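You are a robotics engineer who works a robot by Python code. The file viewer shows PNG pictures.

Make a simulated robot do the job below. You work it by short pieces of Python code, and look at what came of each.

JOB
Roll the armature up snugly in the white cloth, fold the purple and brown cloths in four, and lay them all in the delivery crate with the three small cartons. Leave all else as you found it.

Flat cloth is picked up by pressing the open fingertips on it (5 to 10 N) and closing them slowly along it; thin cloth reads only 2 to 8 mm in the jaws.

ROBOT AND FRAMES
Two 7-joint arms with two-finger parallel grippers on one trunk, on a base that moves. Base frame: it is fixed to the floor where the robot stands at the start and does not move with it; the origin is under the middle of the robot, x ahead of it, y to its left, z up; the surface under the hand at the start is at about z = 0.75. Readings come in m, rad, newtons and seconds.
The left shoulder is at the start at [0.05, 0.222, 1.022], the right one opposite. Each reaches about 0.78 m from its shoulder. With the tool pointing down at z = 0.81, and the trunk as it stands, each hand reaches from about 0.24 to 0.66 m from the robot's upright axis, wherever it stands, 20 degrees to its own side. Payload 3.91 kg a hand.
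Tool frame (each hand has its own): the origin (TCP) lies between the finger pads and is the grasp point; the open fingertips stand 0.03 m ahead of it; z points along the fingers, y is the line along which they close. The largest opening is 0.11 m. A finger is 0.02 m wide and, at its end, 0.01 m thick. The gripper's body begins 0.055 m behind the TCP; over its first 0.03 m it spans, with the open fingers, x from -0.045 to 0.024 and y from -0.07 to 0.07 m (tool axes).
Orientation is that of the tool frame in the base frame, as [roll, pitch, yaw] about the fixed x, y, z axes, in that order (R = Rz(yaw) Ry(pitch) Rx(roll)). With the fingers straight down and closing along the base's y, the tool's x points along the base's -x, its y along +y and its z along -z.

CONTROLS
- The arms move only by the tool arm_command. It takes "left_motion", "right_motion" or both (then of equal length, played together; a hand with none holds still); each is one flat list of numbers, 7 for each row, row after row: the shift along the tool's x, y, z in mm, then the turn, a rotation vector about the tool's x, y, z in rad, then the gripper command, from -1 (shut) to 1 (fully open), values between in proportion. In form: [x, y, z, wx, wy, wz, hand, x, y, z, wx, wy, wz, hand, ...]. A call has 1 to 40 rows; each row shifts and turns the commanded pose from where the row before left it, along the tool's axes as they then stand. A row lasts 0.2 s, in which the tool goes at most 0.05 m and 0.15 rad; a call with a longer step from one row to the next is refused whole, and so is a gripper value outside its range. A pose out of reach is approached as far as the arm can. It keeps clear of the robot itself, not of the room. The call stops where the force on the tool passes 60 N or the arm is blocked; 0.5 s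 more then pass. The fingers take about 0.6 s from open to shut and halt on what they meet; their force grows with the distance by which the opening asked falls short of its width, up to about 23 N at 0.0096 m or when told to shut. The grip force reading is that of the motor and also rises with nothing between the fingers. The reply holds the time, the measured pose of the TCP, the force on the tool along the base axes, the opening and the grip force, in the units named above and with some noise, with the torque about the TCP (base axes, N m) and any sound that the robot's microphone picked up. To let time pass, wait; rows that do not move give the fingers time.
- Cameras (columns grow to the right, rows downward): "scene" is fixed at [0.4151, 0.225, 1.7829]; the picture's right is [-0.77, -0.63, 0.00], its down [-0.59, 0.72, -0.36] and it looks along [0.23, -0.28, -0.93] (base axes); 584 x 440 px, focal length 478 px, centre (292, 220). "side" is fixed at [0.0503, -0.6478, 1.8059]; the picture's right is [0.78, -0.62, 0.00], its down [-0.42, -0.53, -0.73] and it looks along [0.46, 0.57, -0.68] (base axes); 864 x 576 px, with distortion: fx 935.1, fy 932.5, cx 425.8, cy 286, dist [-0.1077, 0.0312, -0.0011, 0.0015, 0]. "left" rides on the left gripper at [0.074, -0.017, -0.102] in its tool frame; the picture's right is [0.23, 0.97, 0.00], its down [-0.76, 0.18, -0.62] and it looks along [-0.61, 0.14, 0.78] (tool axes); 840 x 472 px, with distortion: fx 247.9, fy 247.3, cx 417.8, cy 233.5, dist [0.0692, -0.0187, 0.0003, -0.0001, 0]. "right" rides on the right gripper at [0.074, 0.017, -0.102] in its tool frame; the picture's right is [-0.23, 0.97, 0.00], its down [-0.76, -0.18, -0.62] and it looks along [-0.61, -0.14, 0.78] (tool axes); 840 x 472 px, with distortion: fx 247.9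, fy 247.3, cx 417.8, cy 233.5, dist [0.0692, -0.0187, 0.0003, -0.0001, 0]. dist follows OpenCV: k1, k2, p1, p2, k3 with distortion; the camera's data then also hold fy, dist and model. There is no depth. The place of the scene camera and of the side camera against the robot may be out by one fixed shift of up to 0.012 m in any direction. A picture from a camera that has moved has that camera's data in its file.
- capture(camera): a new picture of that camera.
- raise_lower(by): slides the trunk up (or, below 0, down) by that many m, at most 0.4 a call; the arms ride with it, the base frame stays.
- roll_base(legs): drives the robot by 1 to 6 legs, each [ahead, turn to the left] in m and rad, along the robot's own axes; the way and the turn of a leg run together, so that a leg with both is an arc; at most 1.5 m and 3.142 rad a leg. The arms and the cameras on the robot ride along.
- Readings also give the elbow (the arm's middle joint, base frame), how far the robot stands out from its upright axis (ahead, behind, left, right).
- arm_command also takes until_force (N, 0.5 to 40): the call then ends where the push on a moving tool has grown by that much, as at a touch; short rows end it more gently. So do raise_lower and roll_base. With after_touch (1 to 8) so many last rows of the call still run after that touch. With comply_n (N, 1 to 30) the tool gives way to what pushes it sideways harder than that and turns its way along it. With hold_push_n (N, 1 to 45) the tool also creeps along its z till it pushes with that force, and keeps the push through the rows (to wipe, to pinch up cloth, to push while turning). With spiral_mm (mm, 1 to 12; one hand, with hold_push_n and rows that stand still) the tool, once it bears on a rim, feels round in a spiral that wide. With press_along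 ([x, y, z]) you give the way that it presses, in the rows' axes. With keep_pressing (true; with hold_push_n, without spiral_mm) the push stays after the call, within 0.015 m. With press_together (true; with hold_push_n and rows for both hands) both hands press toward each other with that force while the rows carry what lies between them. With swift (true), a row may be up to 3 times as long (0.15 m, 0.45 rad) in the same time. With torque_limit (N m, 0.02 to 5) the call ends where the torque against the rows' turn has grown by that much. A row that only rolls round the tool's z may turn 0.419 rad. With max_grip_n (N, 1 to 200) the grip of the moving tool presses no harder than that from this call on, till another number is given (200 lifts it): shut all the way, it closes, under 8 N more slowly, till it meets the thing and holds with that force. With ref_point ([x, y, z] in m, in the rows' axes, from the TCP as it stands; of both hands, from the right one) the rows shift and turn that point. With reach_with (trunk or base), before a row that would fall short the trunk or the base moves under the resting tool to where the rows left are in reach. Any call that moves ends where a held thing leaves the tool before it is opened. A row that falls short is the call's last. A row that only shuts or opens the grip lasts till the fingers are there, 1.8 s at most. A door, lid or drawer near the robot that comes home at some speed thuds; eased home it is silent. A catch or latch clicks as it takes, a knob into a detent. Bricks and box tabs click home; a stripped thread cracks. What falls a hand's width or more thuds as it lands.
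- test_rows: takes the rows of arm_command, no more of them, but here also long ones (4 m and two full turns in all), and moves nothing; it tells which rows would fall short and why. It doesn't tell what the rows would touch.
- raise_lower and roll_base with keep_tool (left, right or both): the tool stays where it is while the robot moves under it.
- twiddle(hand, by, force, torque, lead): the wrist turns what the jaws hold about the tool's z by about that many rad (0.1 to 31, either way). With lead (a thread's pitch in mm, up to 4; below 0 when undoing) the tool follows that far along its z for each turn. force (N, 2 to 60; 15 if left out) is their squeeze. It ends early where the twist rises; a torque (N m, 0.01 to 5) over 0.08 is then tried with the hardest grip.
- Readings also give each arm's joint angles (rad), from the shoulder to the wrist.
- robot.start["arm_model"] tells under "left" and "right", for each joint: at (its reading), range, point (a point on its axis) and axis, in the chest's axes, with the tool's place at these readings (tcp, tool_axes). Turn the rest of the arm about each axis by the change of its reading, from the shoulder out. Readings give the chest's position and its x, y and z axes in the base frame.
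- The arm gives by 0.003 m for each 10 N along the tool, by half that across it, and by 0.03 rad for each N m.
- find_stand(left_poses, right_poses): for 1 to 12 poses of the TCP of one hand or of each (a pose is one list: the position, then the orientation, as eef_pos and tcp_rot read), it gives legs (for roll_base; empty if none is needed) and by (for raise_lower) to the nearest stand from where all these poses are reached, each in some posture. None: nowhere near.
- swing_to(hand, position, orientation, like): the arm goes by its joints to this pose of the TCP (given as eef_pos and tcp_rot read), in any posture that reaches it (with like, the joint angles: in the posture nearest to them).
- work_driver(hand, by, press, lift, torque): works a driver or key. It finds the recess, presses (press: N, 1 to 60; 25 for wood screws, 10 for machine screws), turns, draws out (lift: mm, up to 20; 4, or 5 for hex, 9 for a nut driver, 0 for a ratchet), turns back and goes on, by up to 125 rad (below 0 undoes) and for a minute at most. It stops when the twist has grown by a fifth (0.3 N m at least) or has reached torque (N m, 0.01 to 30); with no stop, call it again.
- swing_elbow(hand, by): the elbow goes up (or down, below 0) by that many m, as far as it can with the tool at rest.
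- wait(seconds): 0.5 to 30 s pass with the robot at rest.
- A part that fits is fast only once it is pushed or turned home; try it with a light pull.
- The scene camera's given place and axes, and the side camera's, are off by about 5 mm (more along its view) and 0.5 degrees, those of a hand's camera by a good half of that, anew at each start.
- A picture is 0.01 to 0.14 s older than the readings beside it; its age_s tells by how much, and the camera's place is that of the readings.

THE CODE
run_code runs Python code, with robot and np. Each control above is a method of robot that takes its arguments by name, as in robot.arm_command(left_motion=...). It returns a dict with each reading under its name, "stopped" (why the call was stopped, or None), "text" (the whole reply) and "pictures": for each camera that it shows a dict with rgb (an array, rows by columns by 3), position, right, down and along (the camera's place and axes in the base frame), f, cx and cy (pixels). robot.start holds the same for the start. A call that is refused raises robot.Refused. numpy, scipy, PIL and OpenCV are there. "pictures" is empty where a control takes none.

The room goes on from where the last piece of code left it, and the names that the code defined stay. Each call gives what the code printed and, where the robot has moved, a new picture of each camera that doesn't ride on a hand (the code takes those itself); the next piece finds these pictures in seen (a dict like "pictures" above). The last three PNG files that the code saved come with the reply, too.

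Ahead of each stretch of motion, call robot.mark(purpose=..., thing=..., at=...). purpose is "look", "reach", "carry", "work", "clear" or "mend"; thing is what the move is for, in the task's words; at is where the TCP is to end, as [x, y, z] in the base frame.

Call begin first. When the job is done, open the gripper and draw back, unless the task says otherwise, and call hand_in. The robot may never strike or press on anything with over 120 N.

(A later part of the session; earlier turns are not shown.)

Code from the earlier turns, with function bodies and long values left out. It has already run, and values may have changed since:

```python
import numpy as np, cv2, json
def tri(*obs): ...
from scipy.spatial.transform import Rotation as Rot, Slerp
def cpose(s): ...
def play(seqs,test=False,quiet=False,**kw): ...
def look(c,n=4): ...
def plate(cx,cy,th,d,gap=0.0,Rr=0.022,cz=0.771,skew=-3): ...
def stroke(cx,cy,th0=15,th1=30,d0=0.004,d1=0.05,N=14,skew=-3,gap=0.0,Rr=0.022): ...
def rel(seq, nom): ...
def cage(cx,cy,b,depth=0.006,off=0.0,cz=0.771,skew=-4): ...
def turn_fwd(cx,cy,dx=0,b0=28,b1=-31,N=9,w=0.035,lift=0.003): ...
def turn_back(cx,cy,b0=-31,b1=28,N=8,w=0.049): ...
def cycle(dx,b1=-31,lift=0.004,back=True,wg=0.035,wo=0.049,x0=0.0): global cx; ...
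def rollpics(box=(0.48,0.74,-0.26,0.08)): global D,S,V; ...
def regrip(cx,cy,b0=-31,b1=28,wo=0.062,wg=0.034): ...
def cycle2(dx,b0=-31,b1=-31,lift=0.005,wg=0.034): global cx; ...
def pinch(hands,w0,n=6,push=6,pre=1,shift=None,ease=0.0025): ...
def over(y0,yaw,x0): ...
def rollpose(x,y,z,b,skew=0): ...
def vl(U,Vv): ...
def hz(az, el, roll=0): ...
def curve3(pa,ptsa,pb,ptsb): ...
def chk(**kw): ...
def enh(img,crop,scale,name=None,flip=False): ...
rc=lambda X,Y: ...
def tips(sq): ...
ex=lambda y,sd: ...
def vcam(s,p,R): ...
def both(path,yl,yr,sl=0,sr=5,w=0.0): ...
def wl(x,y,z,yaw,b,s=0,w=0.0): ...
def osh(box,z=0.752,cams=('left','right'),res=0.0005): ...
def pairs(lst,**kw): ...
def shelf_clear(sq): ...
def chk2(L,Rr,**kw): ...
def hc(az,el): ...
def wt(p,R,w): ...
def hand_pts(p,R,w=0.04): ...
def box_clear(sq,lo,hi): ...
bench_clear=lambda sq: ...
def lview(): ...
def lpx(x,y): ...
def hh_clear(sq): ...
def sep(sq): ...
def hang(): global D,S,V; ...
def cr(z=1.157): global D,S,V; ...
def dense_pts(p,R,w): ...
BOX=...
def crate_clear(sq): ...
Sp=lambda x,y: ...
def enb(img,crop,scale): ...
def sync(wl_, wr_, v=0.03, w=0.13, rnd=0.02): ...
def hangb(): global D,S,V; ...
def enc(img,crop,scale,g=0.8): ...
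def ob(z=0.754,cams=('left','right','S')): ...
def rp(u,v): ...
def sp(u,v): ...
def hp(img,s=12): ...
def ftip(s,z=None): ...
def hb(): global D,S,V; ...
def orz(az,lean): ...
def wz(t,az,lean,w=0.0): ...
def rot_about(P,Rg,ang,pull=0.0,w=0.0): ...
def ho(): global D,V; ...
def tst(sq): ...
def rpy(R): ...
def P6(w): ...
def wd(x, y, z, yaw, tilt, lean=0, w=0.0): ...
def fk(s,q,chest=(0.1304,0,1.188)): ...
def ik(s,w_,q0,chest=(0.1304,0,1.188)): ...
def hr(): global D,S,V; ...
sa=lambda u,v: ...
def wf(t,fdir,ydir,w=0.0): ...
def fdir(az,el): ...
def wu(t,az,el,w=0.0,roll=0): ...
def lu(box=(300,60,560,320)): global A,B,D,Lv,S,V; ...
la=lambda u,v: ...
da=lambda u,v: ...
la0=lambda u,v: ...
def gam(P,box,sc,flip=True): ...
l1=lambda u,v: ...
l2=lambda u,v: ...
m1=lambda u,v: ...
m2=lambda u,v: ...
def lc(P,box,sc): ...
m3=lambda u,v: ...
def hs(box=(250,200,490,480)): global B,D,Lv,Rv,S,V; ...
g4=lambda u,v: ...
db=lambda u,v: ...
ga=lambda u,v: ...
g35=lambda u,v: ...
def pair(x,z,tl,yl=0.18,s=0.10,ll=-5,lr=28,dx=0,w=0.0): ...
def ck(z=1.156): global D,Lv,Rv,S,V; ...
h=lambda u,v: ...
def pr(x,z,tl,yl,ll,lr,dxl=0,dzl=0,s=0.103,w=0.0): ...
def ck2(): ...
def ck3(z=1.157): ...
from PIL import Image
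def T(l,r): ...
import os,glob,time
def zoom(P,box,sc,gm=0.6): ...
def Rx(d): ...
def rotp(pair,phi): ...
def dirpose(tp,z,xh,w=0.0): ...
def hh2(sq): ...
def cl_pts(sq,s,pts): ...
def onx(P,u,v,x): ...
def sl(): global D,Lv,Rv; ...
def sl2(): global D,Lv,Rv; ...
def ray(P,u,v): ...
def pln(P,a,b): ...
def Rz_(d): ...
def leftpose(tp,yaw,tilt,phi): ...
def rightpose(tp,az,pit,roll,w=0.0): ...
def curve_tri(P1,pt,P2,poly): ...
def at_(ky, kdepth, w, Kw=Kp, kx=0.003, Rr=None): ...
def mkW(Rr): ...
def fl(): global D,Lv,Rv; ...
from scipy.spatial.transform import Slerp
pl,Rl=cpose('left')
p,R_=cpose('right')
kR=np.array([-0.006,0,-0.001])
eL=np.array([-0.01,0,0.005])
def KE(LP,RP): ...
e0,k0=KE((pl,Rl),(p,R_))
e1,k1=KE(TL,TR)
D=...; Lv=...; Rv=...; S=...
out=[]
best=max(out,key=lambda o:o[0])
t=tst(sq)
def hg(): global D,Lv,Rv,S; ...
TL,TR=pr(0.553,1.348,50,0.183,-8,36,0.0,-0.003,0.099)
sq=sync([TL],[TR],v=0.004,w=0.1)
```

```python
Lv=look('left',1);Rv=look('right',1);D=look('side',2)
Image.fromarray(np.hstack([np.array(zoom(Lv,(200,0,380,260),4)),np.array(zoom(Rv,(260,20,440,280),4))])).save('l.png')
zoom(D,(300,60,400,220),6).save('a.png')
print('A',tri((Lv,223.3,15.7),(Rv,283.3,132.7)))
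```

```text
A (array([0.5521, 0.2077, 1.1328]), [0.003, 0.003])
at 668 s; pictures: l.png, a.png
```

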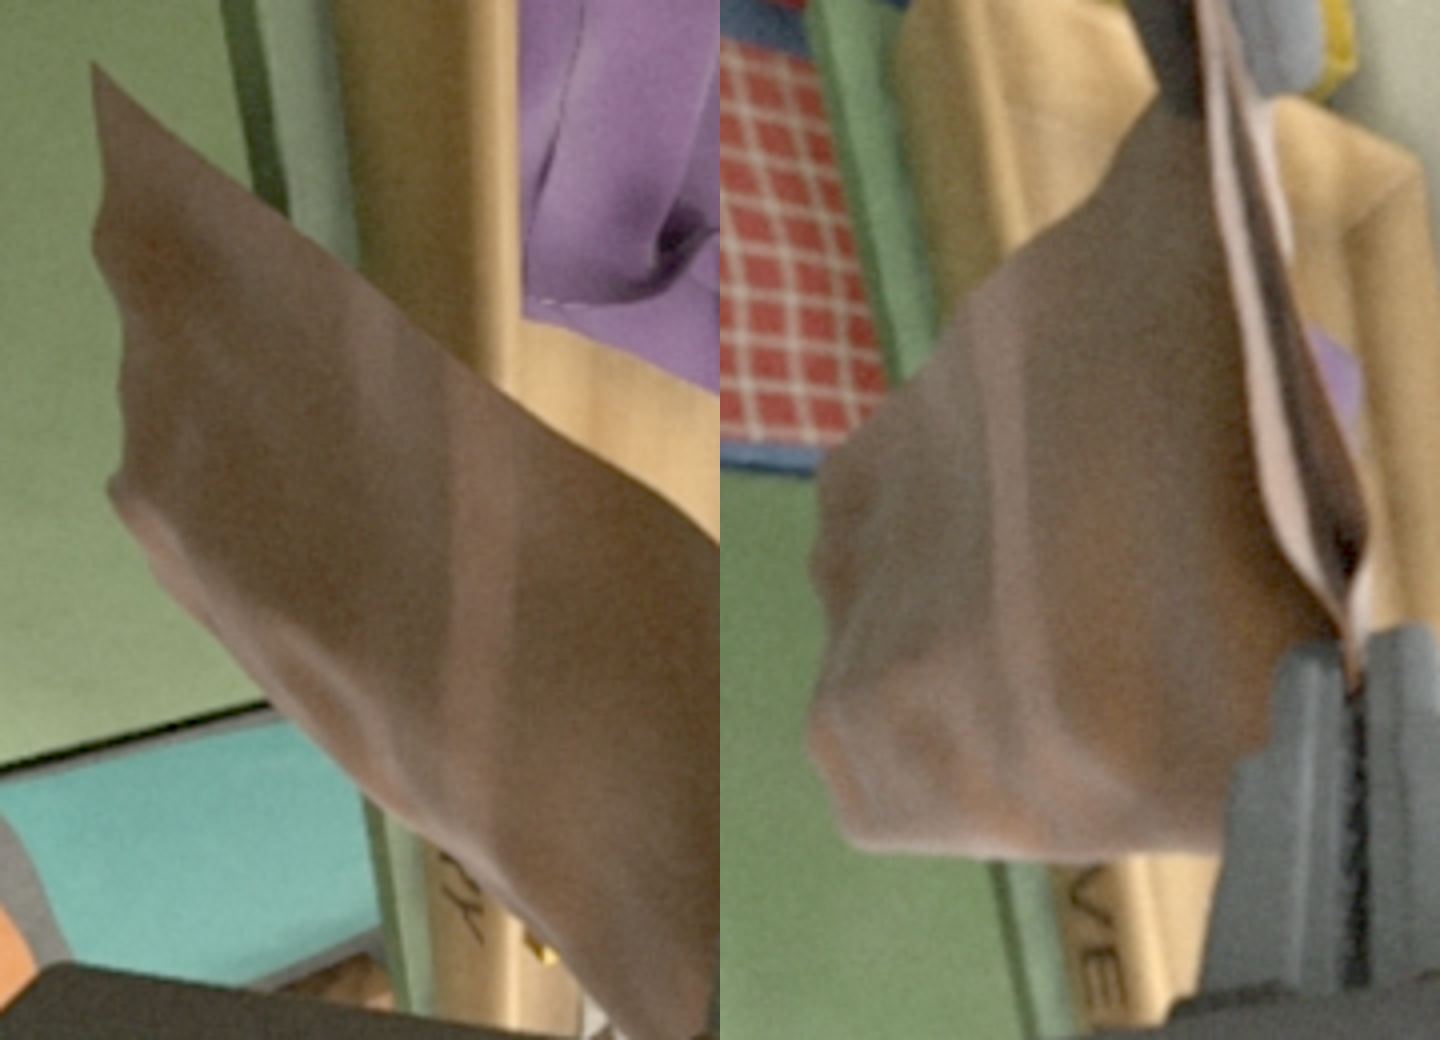

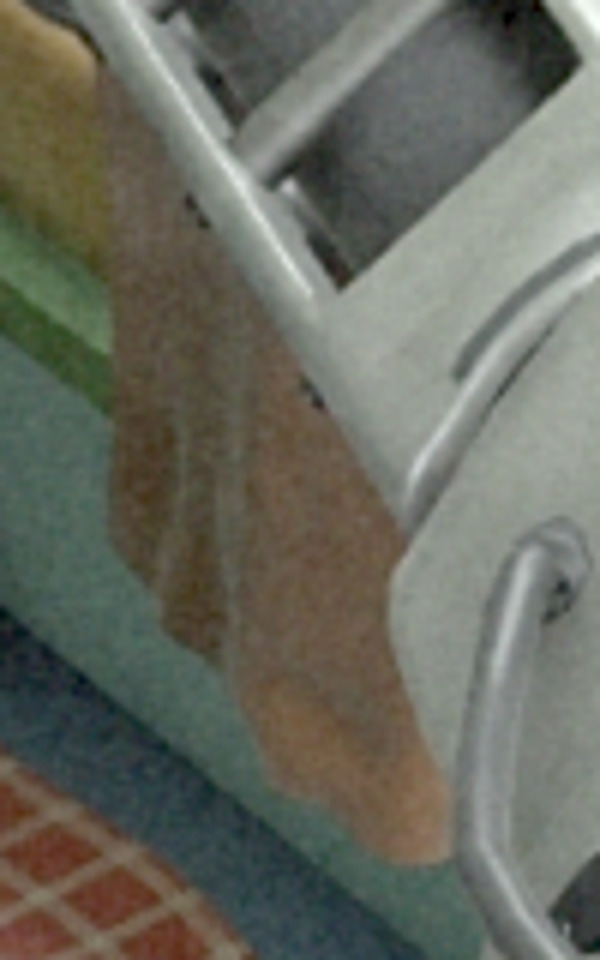

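```python
hemD=[(300+u/6,60+v/6) for u,v in((112,540),(150,590),(165,630),(215,665),(245,720),(272,790),(325,805),(360,845),(395,865),(445,858),(455,820))]
for pt in((93,62),(104,180),(92,240),(122,320),(118,390),(122,460),(107,490),(150,550),(158,582)):
    print(pt,curve_tri(Lv,(200+pt[0]/4,pt[1]/4),D,hemD))
for pt in((818,475),(810,570),(828,640),(808,740),(832,790),(850,846)):
    print('R',pt,curve_tri(Rv,(260+(pt[0]-720)/4,20+pt[1]/4),D,hemD))
p,R_=cpose('right');print('K',(p+R_@kR).round(3))
```

```text
(93, 62) (array([0.5609, 0.2003, 1.1009]), [0.0006, 0.0006])
(104, 180) (array([0.5513, 0.1839, 1.1155]), [0.0, 0.0])
(92, 240) (array([0.5447, 0.1746, 1.122 ]), [0.0011, 0.0011])
(122, 320) (array([0.5438, 0.1609, 1.1255]), [0.0, 0.0])
(118, 390) (array([0.5306, 0.1581, 1.1519]), [0.0, 0.0])
(122, 460) (array([0.5296, 0.1402, 1.1445]), [0.0, 0.0])
(107, 490) (array([0.5231, 0.1379, 1.1524]), [0.0004, 0.0004])
(150, 550) (array([0.5361, 0.1057, 1.1219]), [0.0001, 0.0001])
(158, 582) (array([0.5353, 0.0975, 1.1231]), [0.0, 0.0])
R (818, 475) (array([0.5629, 0.2111, 1.1084]), [0.0001, 0.0001])
R (810, 570) (array([0.5531, 0.1783, 1.1128]), [0.0, 0.0])
R (828, 640) (array([0.565 , 0.1655, 1.0758]), [0.0, 0.0])
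R (808, 740) (array([0.5429, 0.125 , 1.109 ]), [0.0001, 0.0001])
R (832, 790) (array([0.5483, 0.1092, 1.1031]), [0.0, 0.0])
R (850, 846) (array([0.5481, 0.0898, 1.1104]), [0.0, 0.0])
K [0.536 0.061 1.362]
at 668 s; pictures: none, as the robot has not moved
```

```python
e,k=KE(cpose('left'),cpose('right'));print(e.round(4),k.round(4),np.linalg.norm(e-k))
def pr2(x,z,tilt,yl,ll,lr,sp=0.1155,dx=0.002,dz=0.0,w=0.0,tr=None):
    # x,z,yl: left tips; the fold's top K is kept level with the left clamp's top edge, sp to the right
    LP=wd(x,yl,z,-90,tilt,ll,w);Rb=wd(0,0,0,-90,tilt if tr is None else tr,lr)[1]
    e=LP[0]+LP[1]@eL;k=e+np.array([dx,-np.sqrt(sp*sp-dx*dx-dz*dz),dz])
    return LP,(k-Rb@kR,Rb,w)
U=[pr2(0.585,1.34,50,0.205,-8,35),pr2(0.64,1.33,51,0.20,-8,33),pr2(0.715,1.318,52,0.178,-8,32)]
sq=sync([a for a,b in U],[b for a,b in U],v=0.016,w=0.1)
t=tst(sq);print(t,hh2(sq),crate_clear({'left':sq['left']}),crate_clear({'right':sq['right']}))
if 'every row' in t:
    robot.mark(purpose='carry',thing='brown cloth',at=U[-1][1][0].round(3).tolist())
    play(sq);ck3(1.19)
```

```text
[0.533  0.1766 1.3618] [0.5365 0.0609 1.3619] 0.11570566952753866
13 rows: every row is in reach 0.058 {'front': 0.119, 'end': 0.157, 'wall': 0.063, 'back': 0.132, 'tray': 0.188, 'roll': 0.146, 'floor': 0.157} {'front': 0.105, 'end': 0.251, 'wall': 0.06, 'back': 0.13, 'tray': 0.288, 'roll': 0.085, 'floor': 0.142}
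left [0.6924 0.1806 1.3354] z [ 0.78 -0.13 -0.62] x [ 0.11  0.99 -0.08] w 0.0023 g 22.7 F [-0.9, 1.4, -1.7] el [0.369, 0.402, 1.333] q [2.232, 0.712, -1.62, 1.527, 1.489, -1.26, -0.757]
right [0.6948 0.0621 1.3347] z [ 0.67  0.53 -0.53] x [-0.41  0.85  0.33] w 0.0023 g 12.1 F [-2.6, -0.9, -0.9] el [0.405, -0.27, 1.379] q [2.293, 0.225, -1.819, 1.272, -1.304, 0.777, -0.677]
t 671.4 stopped None chest [0.1303, -0.0, 1.1876] ["left joints allow a turn about the tool's z of: [2.094, -3.665]", "right joints allow a turn about the tool's z of: [4.363, -2.269]"]
at 671 s; pictures: scene, side, a.png, l.png, o.png
```

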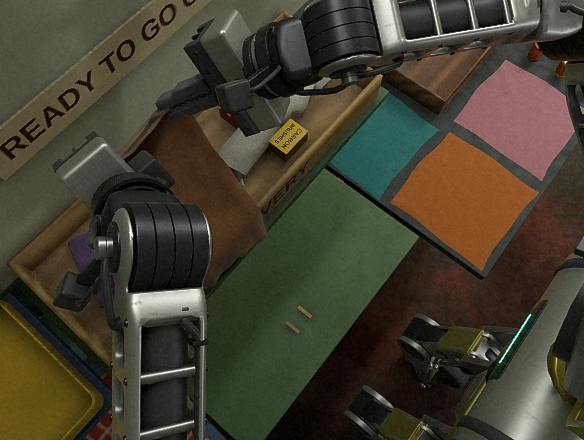

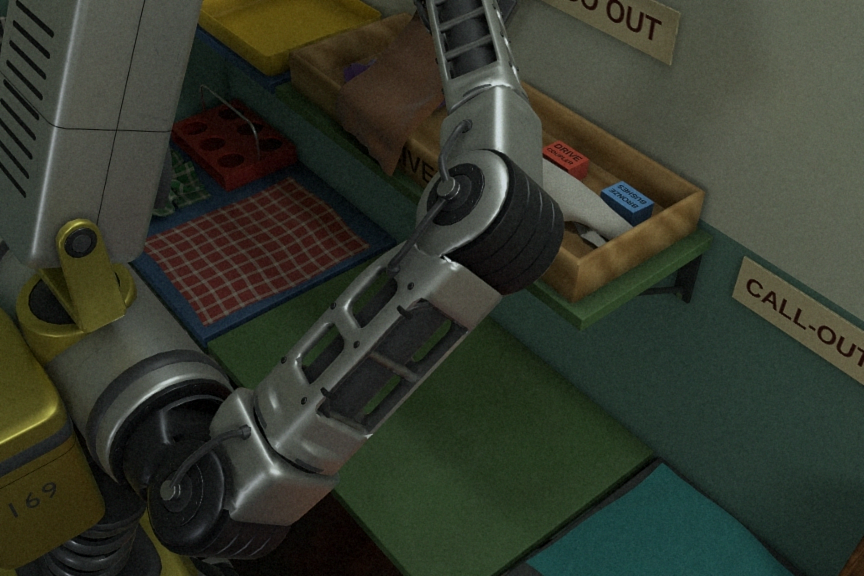

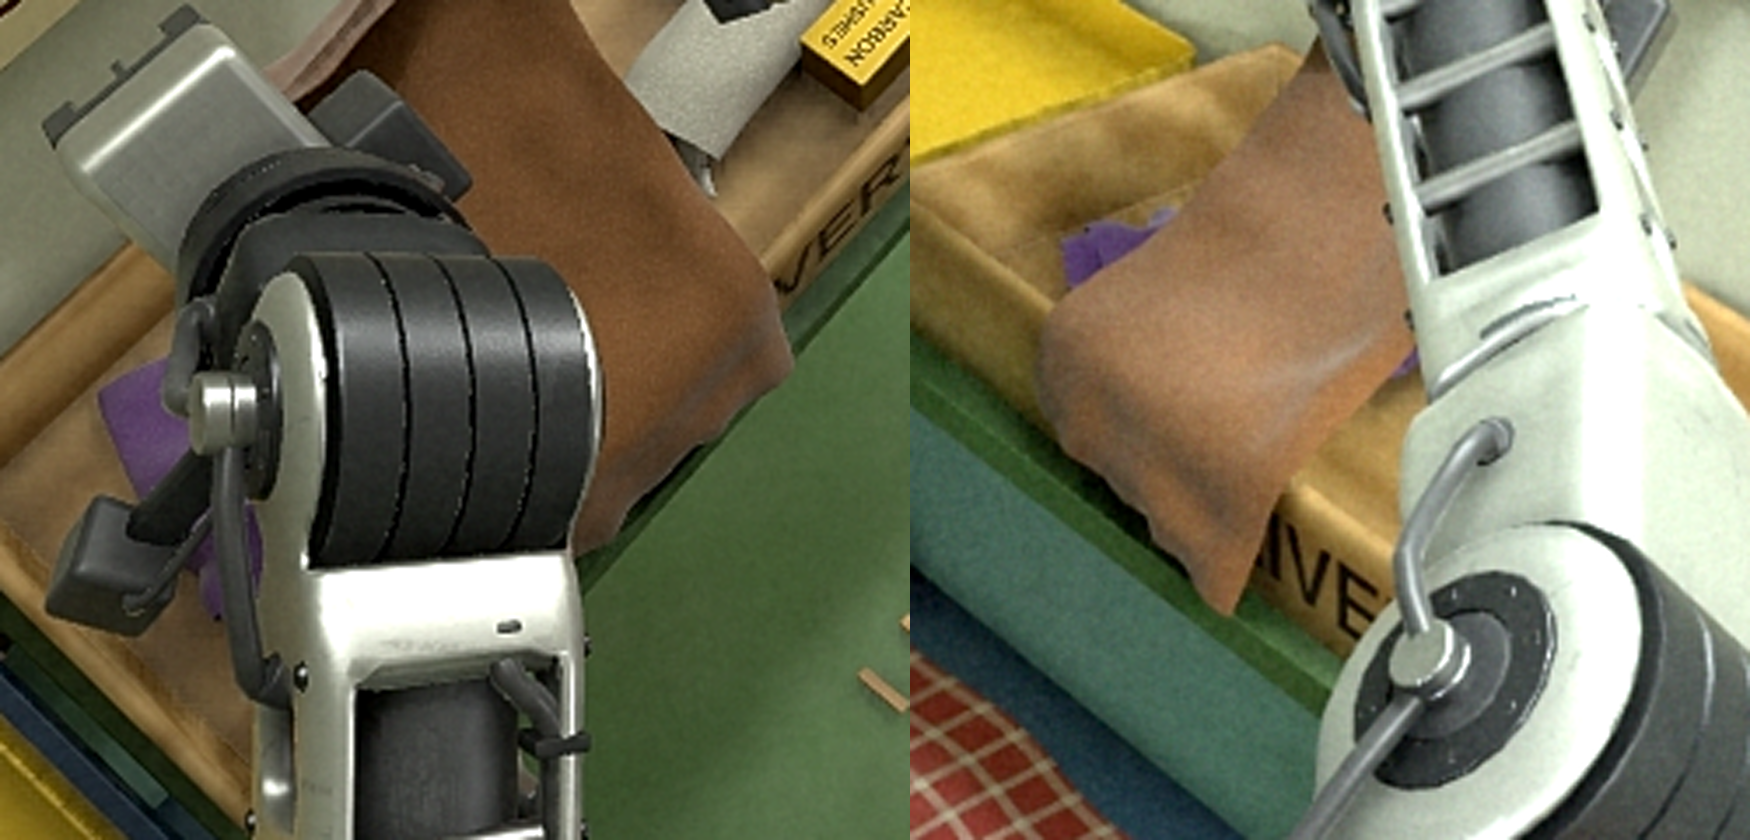

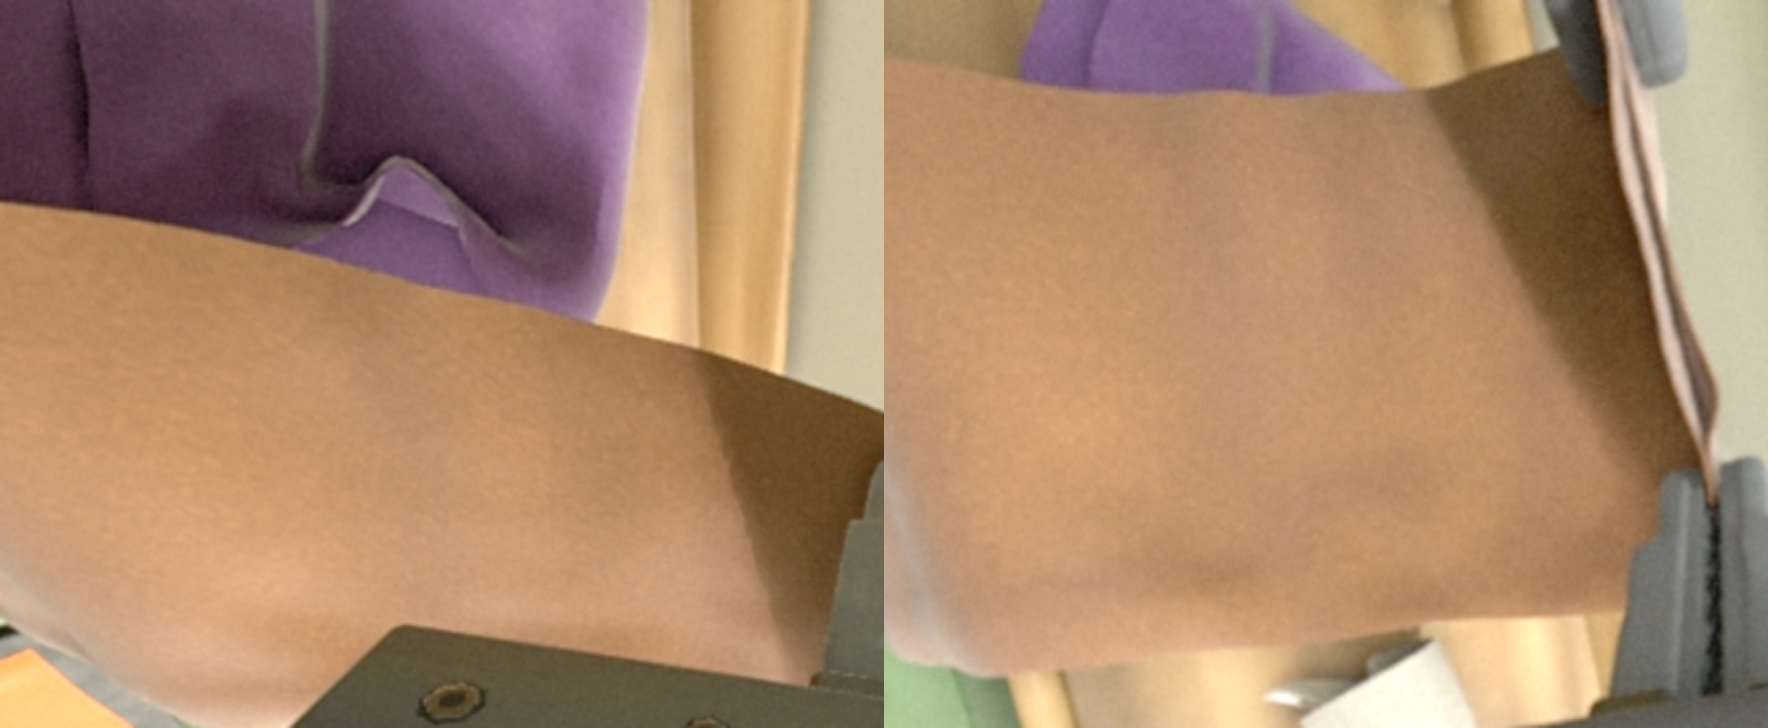

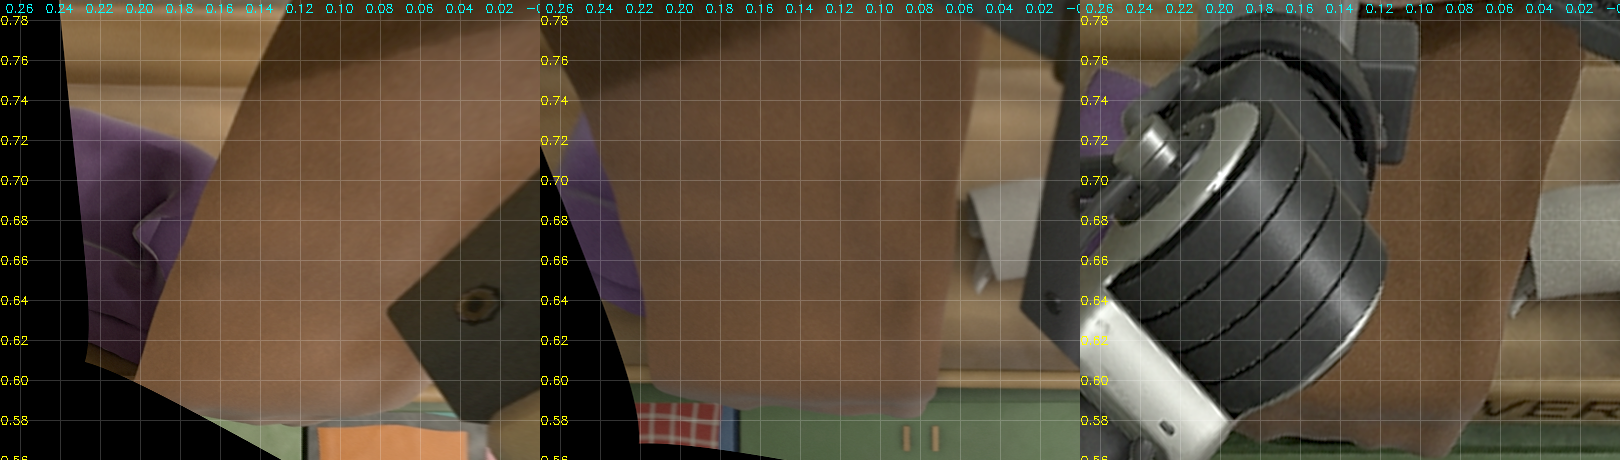

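```python
U=[pr2(0.762,1.313,53,0.178,-8,30)]
sq=sync([a for a,b in U],[b for a,b in U],v=0.009,w=0.1)
t=tst(sq);print(t,hh2(sq),crate_clear({'left':sq['left']}),crate_clear({'right':sq['right']}))
if 'every row' in t:
    robot.mark(purpose='carry',thing='brown cloth',at=U[-1][1][0].round(3).tolist())
    play(sq);time.sleep(0.5);ck3(1.16)
```

```text
8 rows: every row is in reach 0.053 {'front': 0.119, 'end': 0.155, 'wall': 0.016, 'back': 0.112, 'tray': 0.184, 'roll': 0.135, 'floor': 0.152} {'front': 0.107, 'end': 0.262, 'wall': 0.012, 'back': 0.11, 'tray': 0.301, 'roll': 0.079, 'floor': 0.137}
left [0.7387 0.1803 1.3302] z [ 0.79 -0.13 -0.6 ] x [ 0.11  0.99 -0.08] w 0.0023 g 22.6 F [0.2, -2.1, -2.2] el [0.389, 0.38, 1.331] q [2.178, 0.625, -1.646, 1.344, 1.482, -1.176, -0.852]
right [0.7413 0.0617 1.3298] z [ 0.69  0.5  -0.52] x [-0.4   0.87  0.3 ] w 0.0023 g 11.8 F [0.3, 1.1, -1.2] el [0.423, -0.242, 1.36] q [2.203, 0.131, -1.801, 1.04, -1.29, 0.799, -0.829]
t 673.4 stopped None chest [0.1304, -0.0001, 1.1873] ["left joints allow a turn about the tool's z of: [2.094, -3.84]", "right joints allow a turn about the tool's z of: [4.363, -2.094]"]
at 674 s; pictures: scene, side, a.png, l.png, o.png
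```

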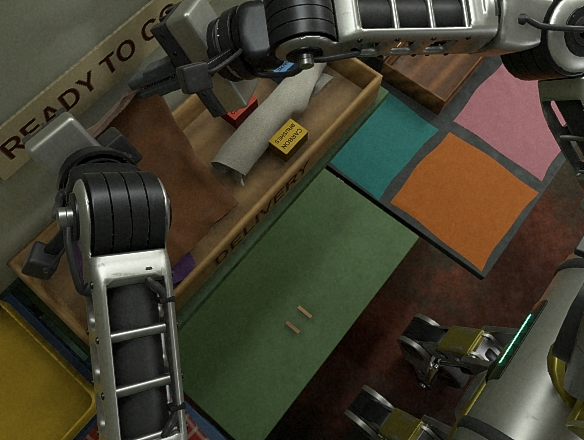

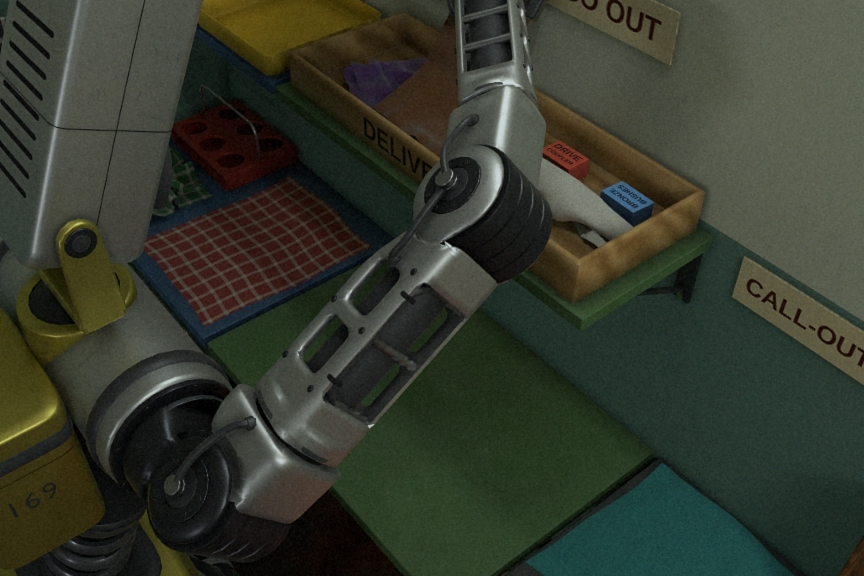

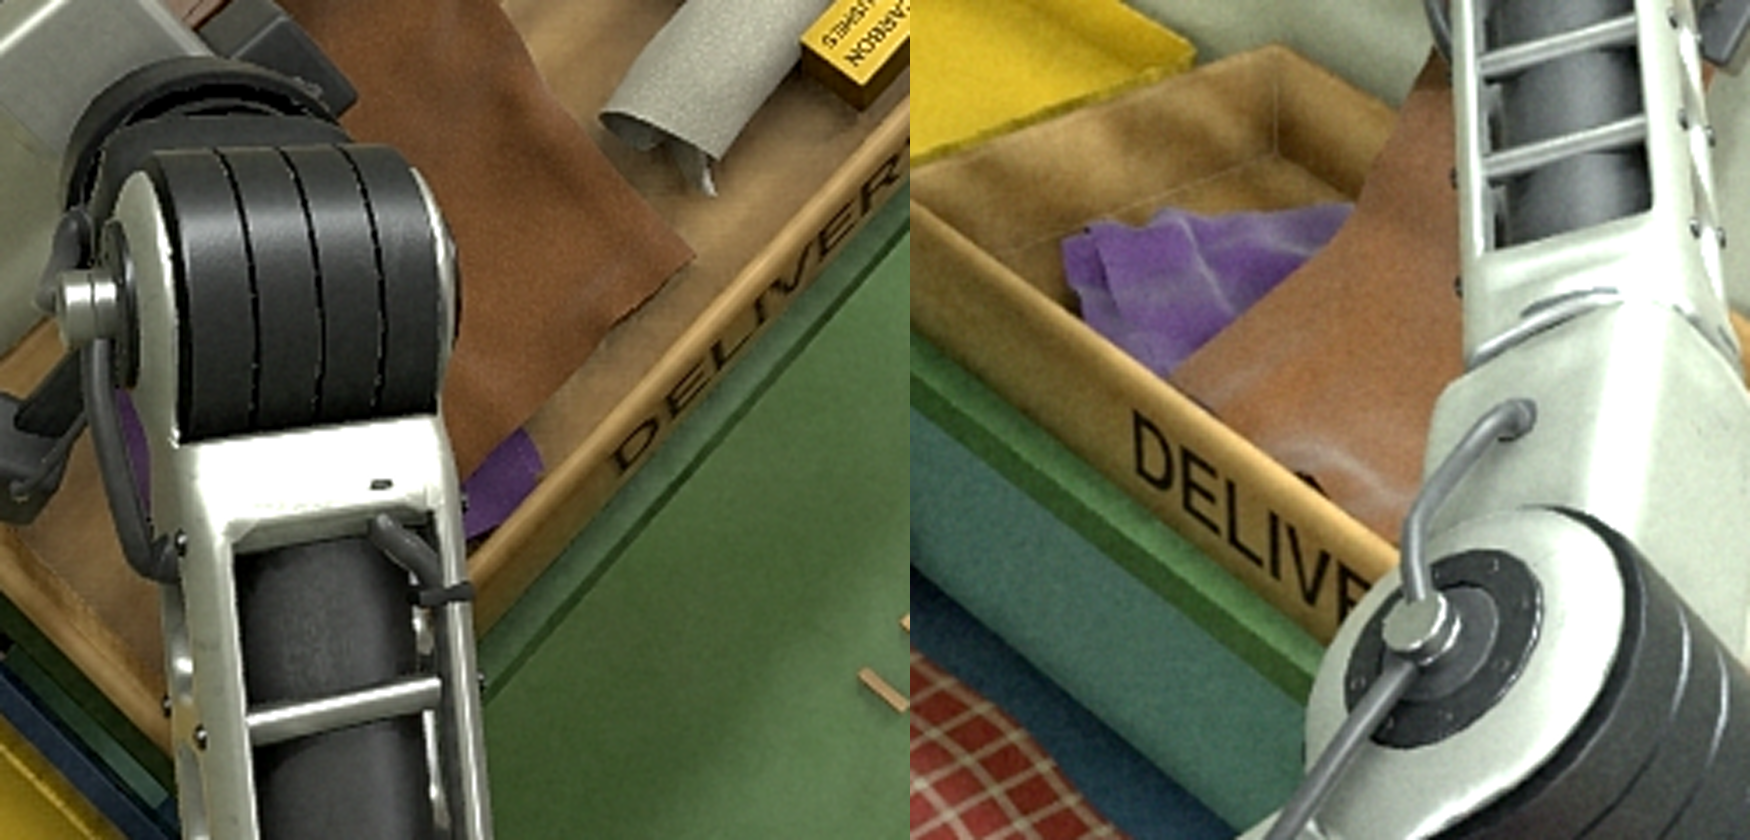

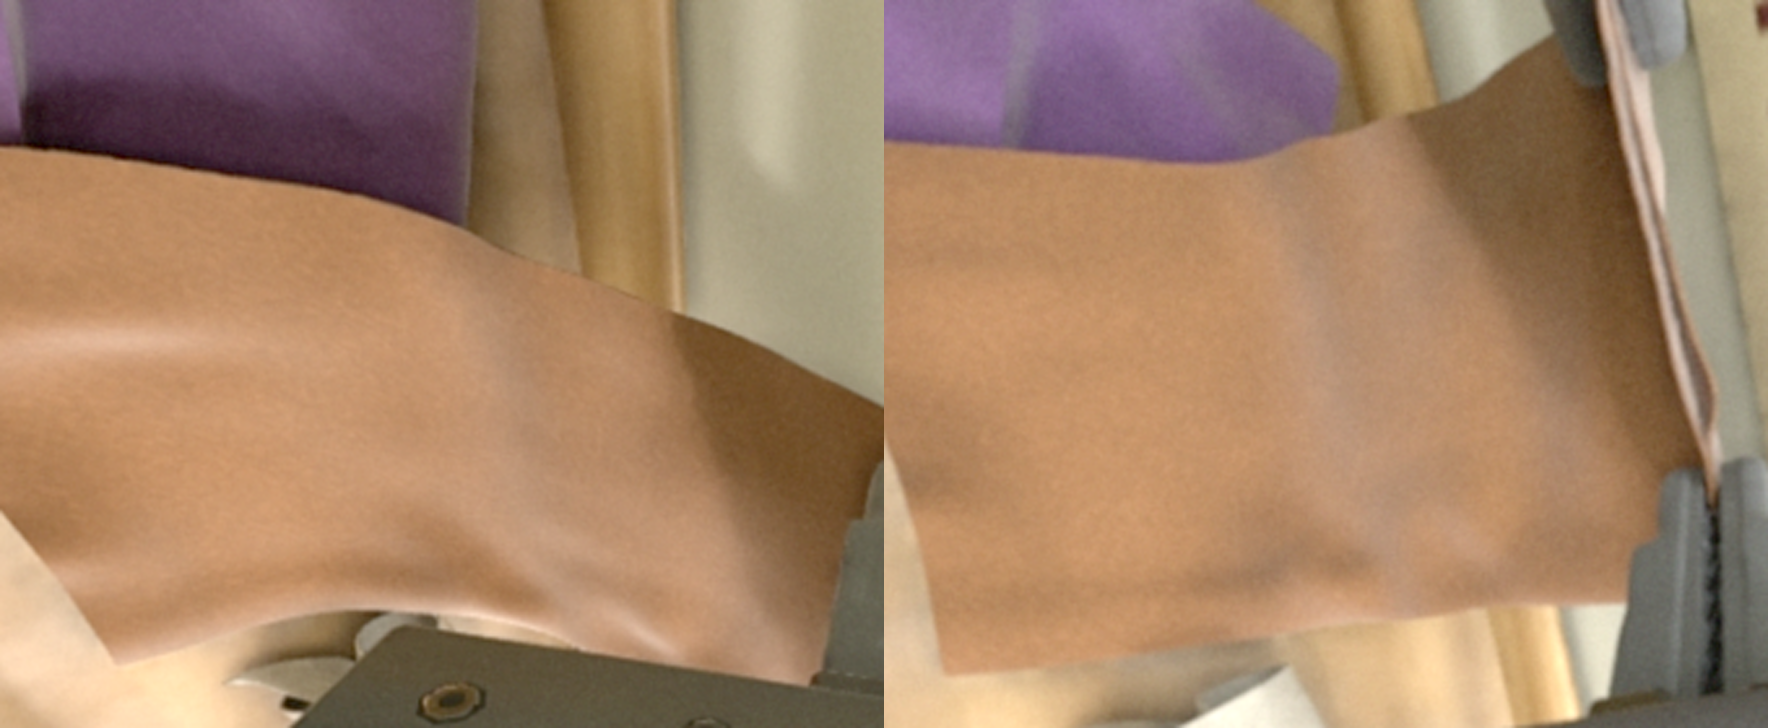

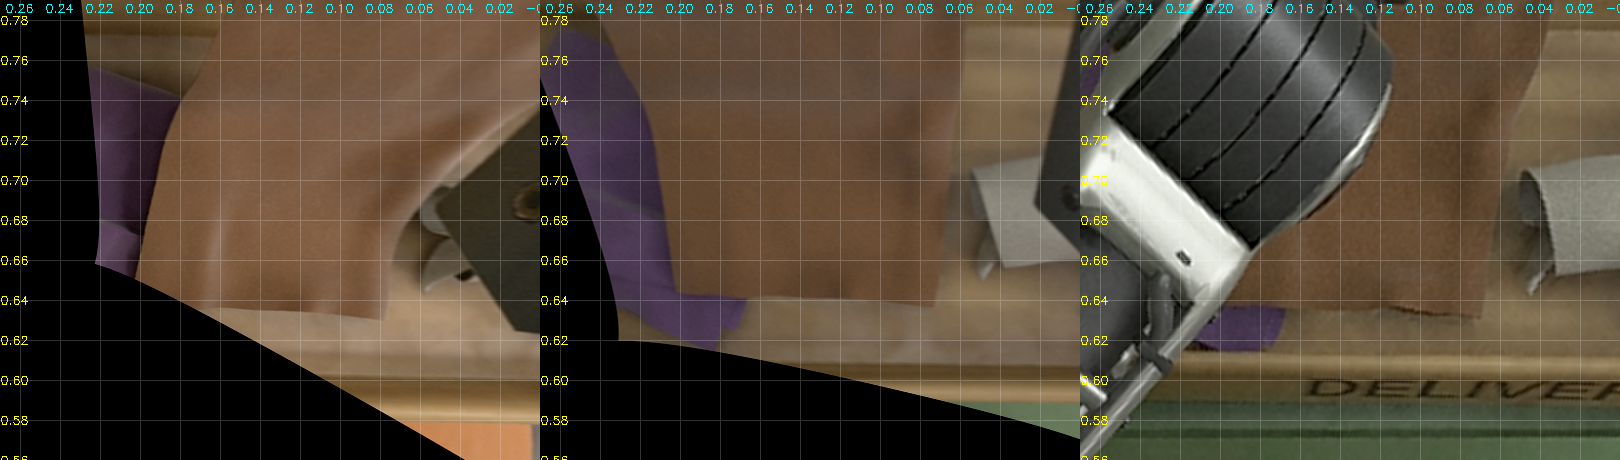

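```python
S=look('scene',10);D=look('side',10);Rv=look('right',4);Lv=look('left',4)
Image.fromarray(np.hstack([np.array(zoom(S,(165,185,255,285),9)),np.array(zoom(D,(360,80,460,180),9))])).save('a.png')
Image.fromarray(np.hstack([np.array(zoom(Rv,(20,20,180,280),4)),np.array(zoom(Lv,(0,20,160,280),4))])).save('l.png')
```

```text
at 674 s; pictures: a.png, l.png
```

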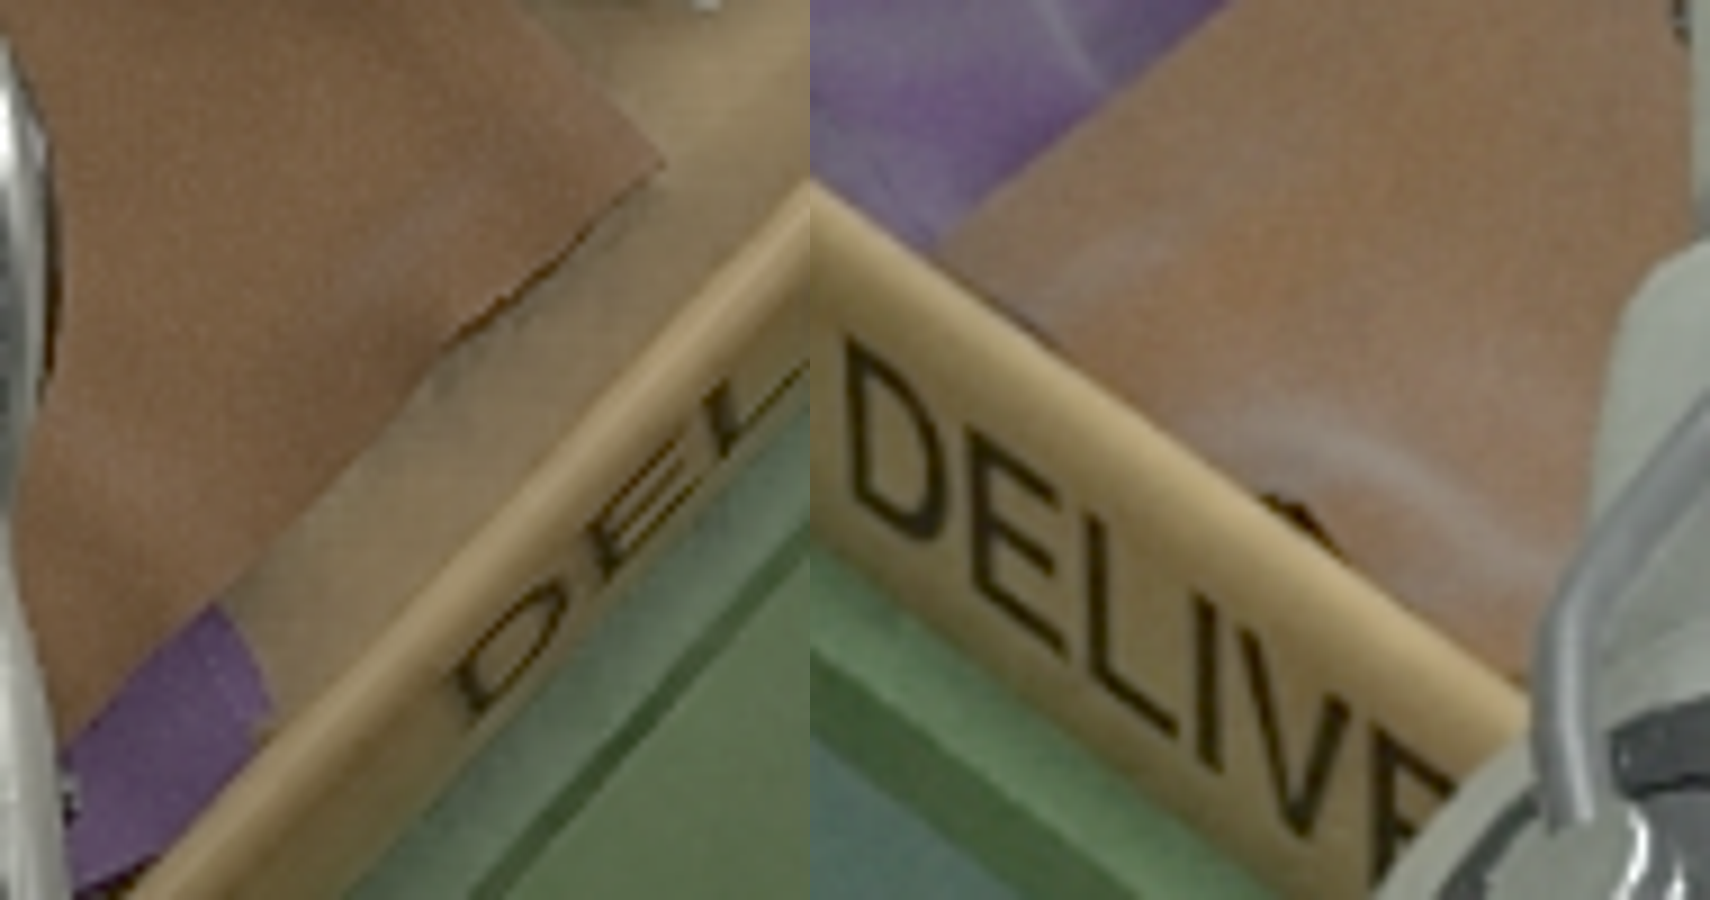

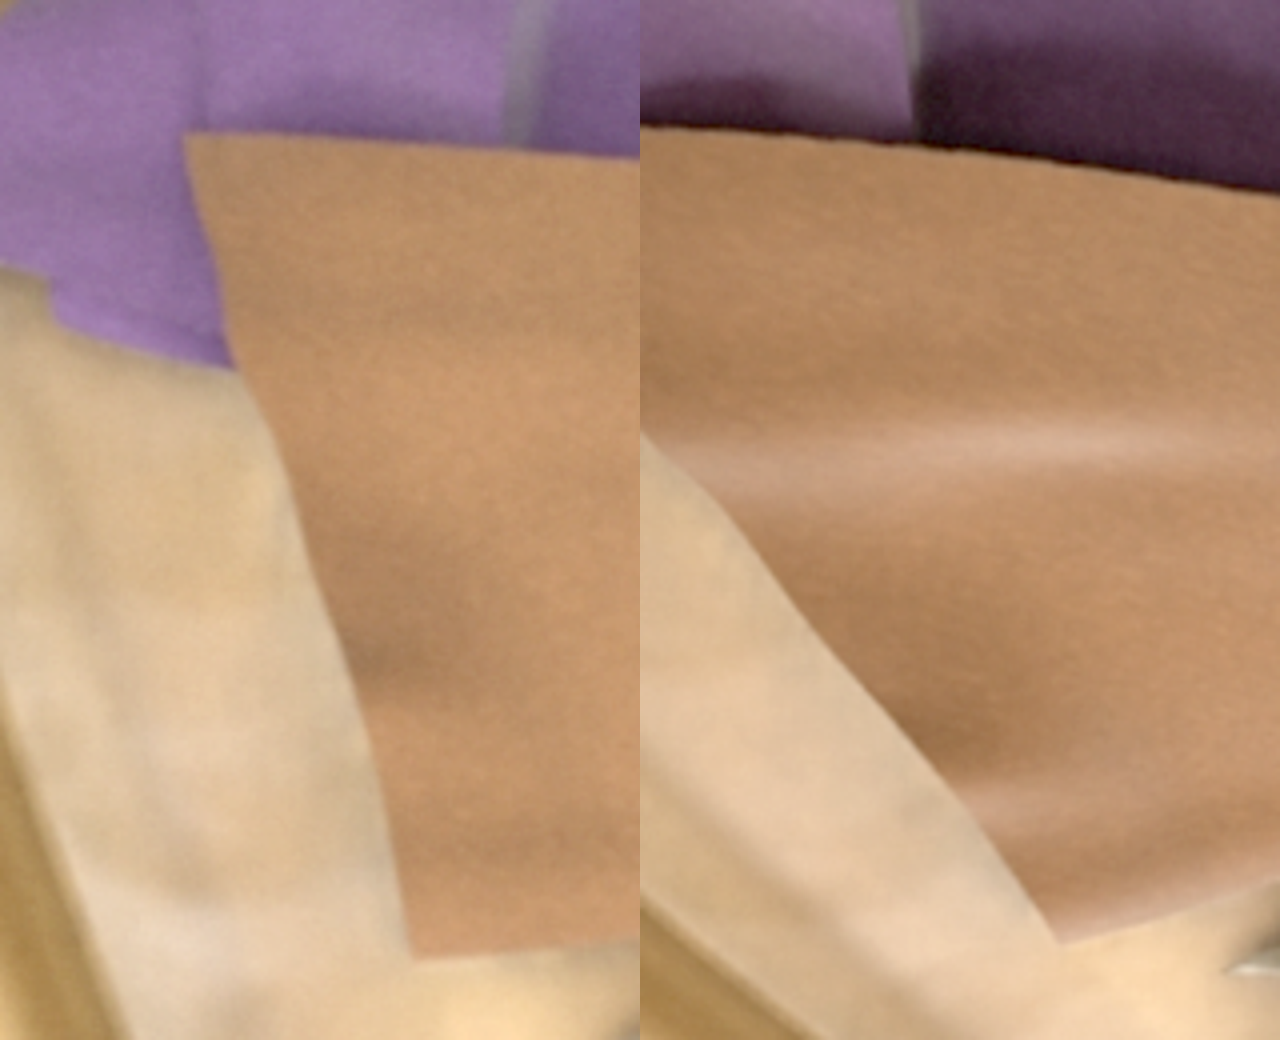

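```python
BOX['front']=((0.577,-0.23,1.12),(0.605,0.333,1.195));BOX['back']=((0.779,-0.23,1.12),(0.79,0.333,1.195));BOX['wall']=((0.788,-1,0.7),(0.9,1,2))
BOX['roll']=((0.645,-0.2,1.15),(0.725,0.056,1.21))
for x,z,tl_,ll,lr in ((0.76,1.255,50,-8,28),(0.725,1.24,45,-9,26),(0.69,1.215,37,-10,22),(0.668,1.18,30,-10,15),(0.668,1.18,30,-10,20),(0.668,1.183,30,-8,25),(0.668,1.18,34,-10,20),(0.664,1.176,28,-10,18)):
    a,b=pr2(x,z,tl_,0.189,ll,lr,dx=-0.002)
    s_={'left':[a],'right':[b]};cl=crate_clear({'left':[a]});cr_=crate_clear({'right':[b]})
    print((x,z,tl_,ll,lr),(b[0]+0.03*b[1][:,2]).round(3),hh2(s_),{k:cl[k] for k in('front','wall','back')},{k:cr_[k] for k in('front','wall','roll','floor')},tst(s_)[:160])
```

```text
(0.76, 1.255, 50, -8, 28) [0.757 0.087 1.256] 0.049 {'front': 0.076, 'wall': 0.02, 'back': 0.057} {'front': 0.074, 'wall': 0.021, 'roll': 0.027, 'floor': 0.085} 1 rows: every row is in reach
(0.725, 1.24, 45, -9, 26) [0.722 0.087 1.241] 0.047 {'front': 0.054, 'wall': 0.055, 'back': 0.068} {'front': 0.046, 'wall': 0.055, 'roll': 0.025, 'floor': 0.078} 1 rows: every row is in reach
(0.69, 1.215, 37, -10, 22) [0.688 0.085 1.215] 0.039 {'front': 0.041, 'wall': 0.089, 'back': 0.084} {'front': 0.027, 'wall': 0.081, 'roll': 0.014, 'floor': 0.054} 1 rows: every row is in reach
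(0.668, 1.18, 30, -10, 15) [0.667 0.082 1.178] 0.023 {'front': 0.021, 'wall': 0.099, 'back': 0.101} {'front': 0.011, 'wall': 0.096, 'roll': 0.007, 'floor': 0.019} 1 rows: every row is in reach
(0.668, 1.18, 30, -10, 20) [0.666 0.084 1.179] 0.034 {'front': 0.021, 'wall': 0.099, 'back': 0.101} {'front': 0.006, 'wall': 0.093, 'roll': 0.007, 'floor': 0.019} 1 rows: every row is in reach
(0.668, 1.183, 30, -8, 25) [0.666 0.086 1.184] 0.042 {'front': 0.025, 'wall': 0.1, 'back': 0.102} {'front': 0.004, 'wall': 0.091, 'roll': 0.007, 'floor': 0.022} 1 rows: every row is in reach
(0.668, 1.18, 34, -10, 20) [0.666 0.084 1.179] 0.034 {'front': 0.016, 'wall': 0.106, 'back': 0.102} {'front': 0.004, 'wall': 0.1, 'roll': 0.007, 'floor': 0.019} 1 rows: every row is in reach
(0.664, 1.176, 28, -10, 18) [0.663 0.083 1.175] 0.03 {'front': 0.021, 'wall': 0.1, 'back': 0.105} {'front': 0.01, 'wall': 0.095, 'roll': 0.005, 'floor': 0.015} 1 rows: every row is in reach
at 674 s; pictures: scene, side
```

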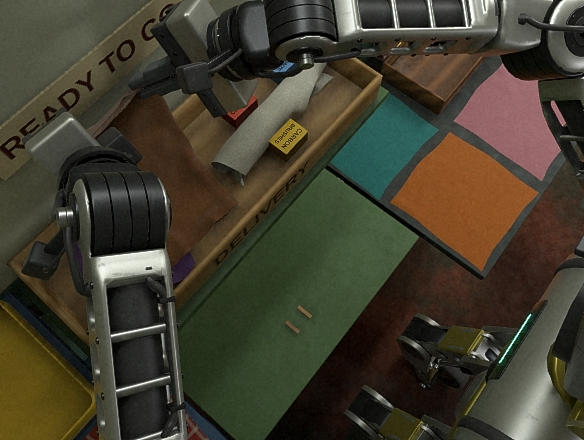

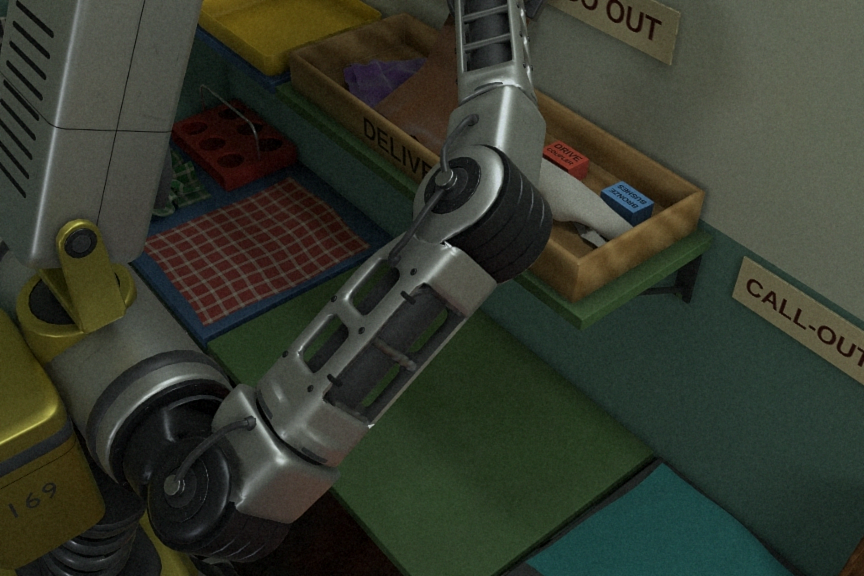

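```python
U=[pr2(0.758,1.258,50,0.185,-8,28,dx=0),pr2(0.728,1.242,45,0.188,-9,26,dx=-0.002),pr2(0.70,1.225,39,0.189,-10,23,dx=-0.003)]
sq=sync([a for a,b in U],[b for a,b in U],v=0.012,w=0.1,rnd=0.02)
t=tst(sq);print(t,hh2(sq),crate_clear({'left':sq['left']}),crate_clear({'right':sq['right']}))
if 'every row' in t:
    robot.mark(purpose='work',thing='brown cloth',at=U[-1][1][0].round(3).tolist())
    play(sq);ck3(1.16)
```

```text
12 rows: every row is in reach 0.042 {'front': 0.048, 'end': 0.095, 'wall': 0.019, 'back': 0.059, 'tray': 0.118, 'roll': 0.109, 'floor': 0.065} {'front': 0.033, 'end': 0.227, 'wall': 0.015, 'back': 0.057, 'tray': 0.267, 'roll': 0.019, 'floor': 0.063}
left [0.681  0.192  1.2466] z [ 0.62 -0.17 -0.77] x [ 0.1   0.99 -0.13] w 0.0023 g 22.8 F [-0.7, -2.8, -0.3] el [0.372, 0.42, 1.304] q [2.124, 0.791, -1.66, 1.609, 1.597, -1.278, -0.764]
right [0.6788 0.0749 1.246 ] z [ 0.58  0.39 -0.72] x [-0.24  0.92  0.31] w 0.0023 g 12.0 F [-0.8, 1.2, -0.4] el [0.414, -0.243, 1.3719] q [2.26, 0.133, -1.908, 1.312, -1.269, 0.887, -0.506]
t 676.6 stopped None chest [0.1304, 0.0001, 1.1879] ["left joints allow a turn about the tool's z of: [2.094, -3.665]", "right joints allow a turn about the tool's z of: [4.014, -2.443]"]
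at 677 s; pictures: scene, side, a.png, l.png, o.png
```

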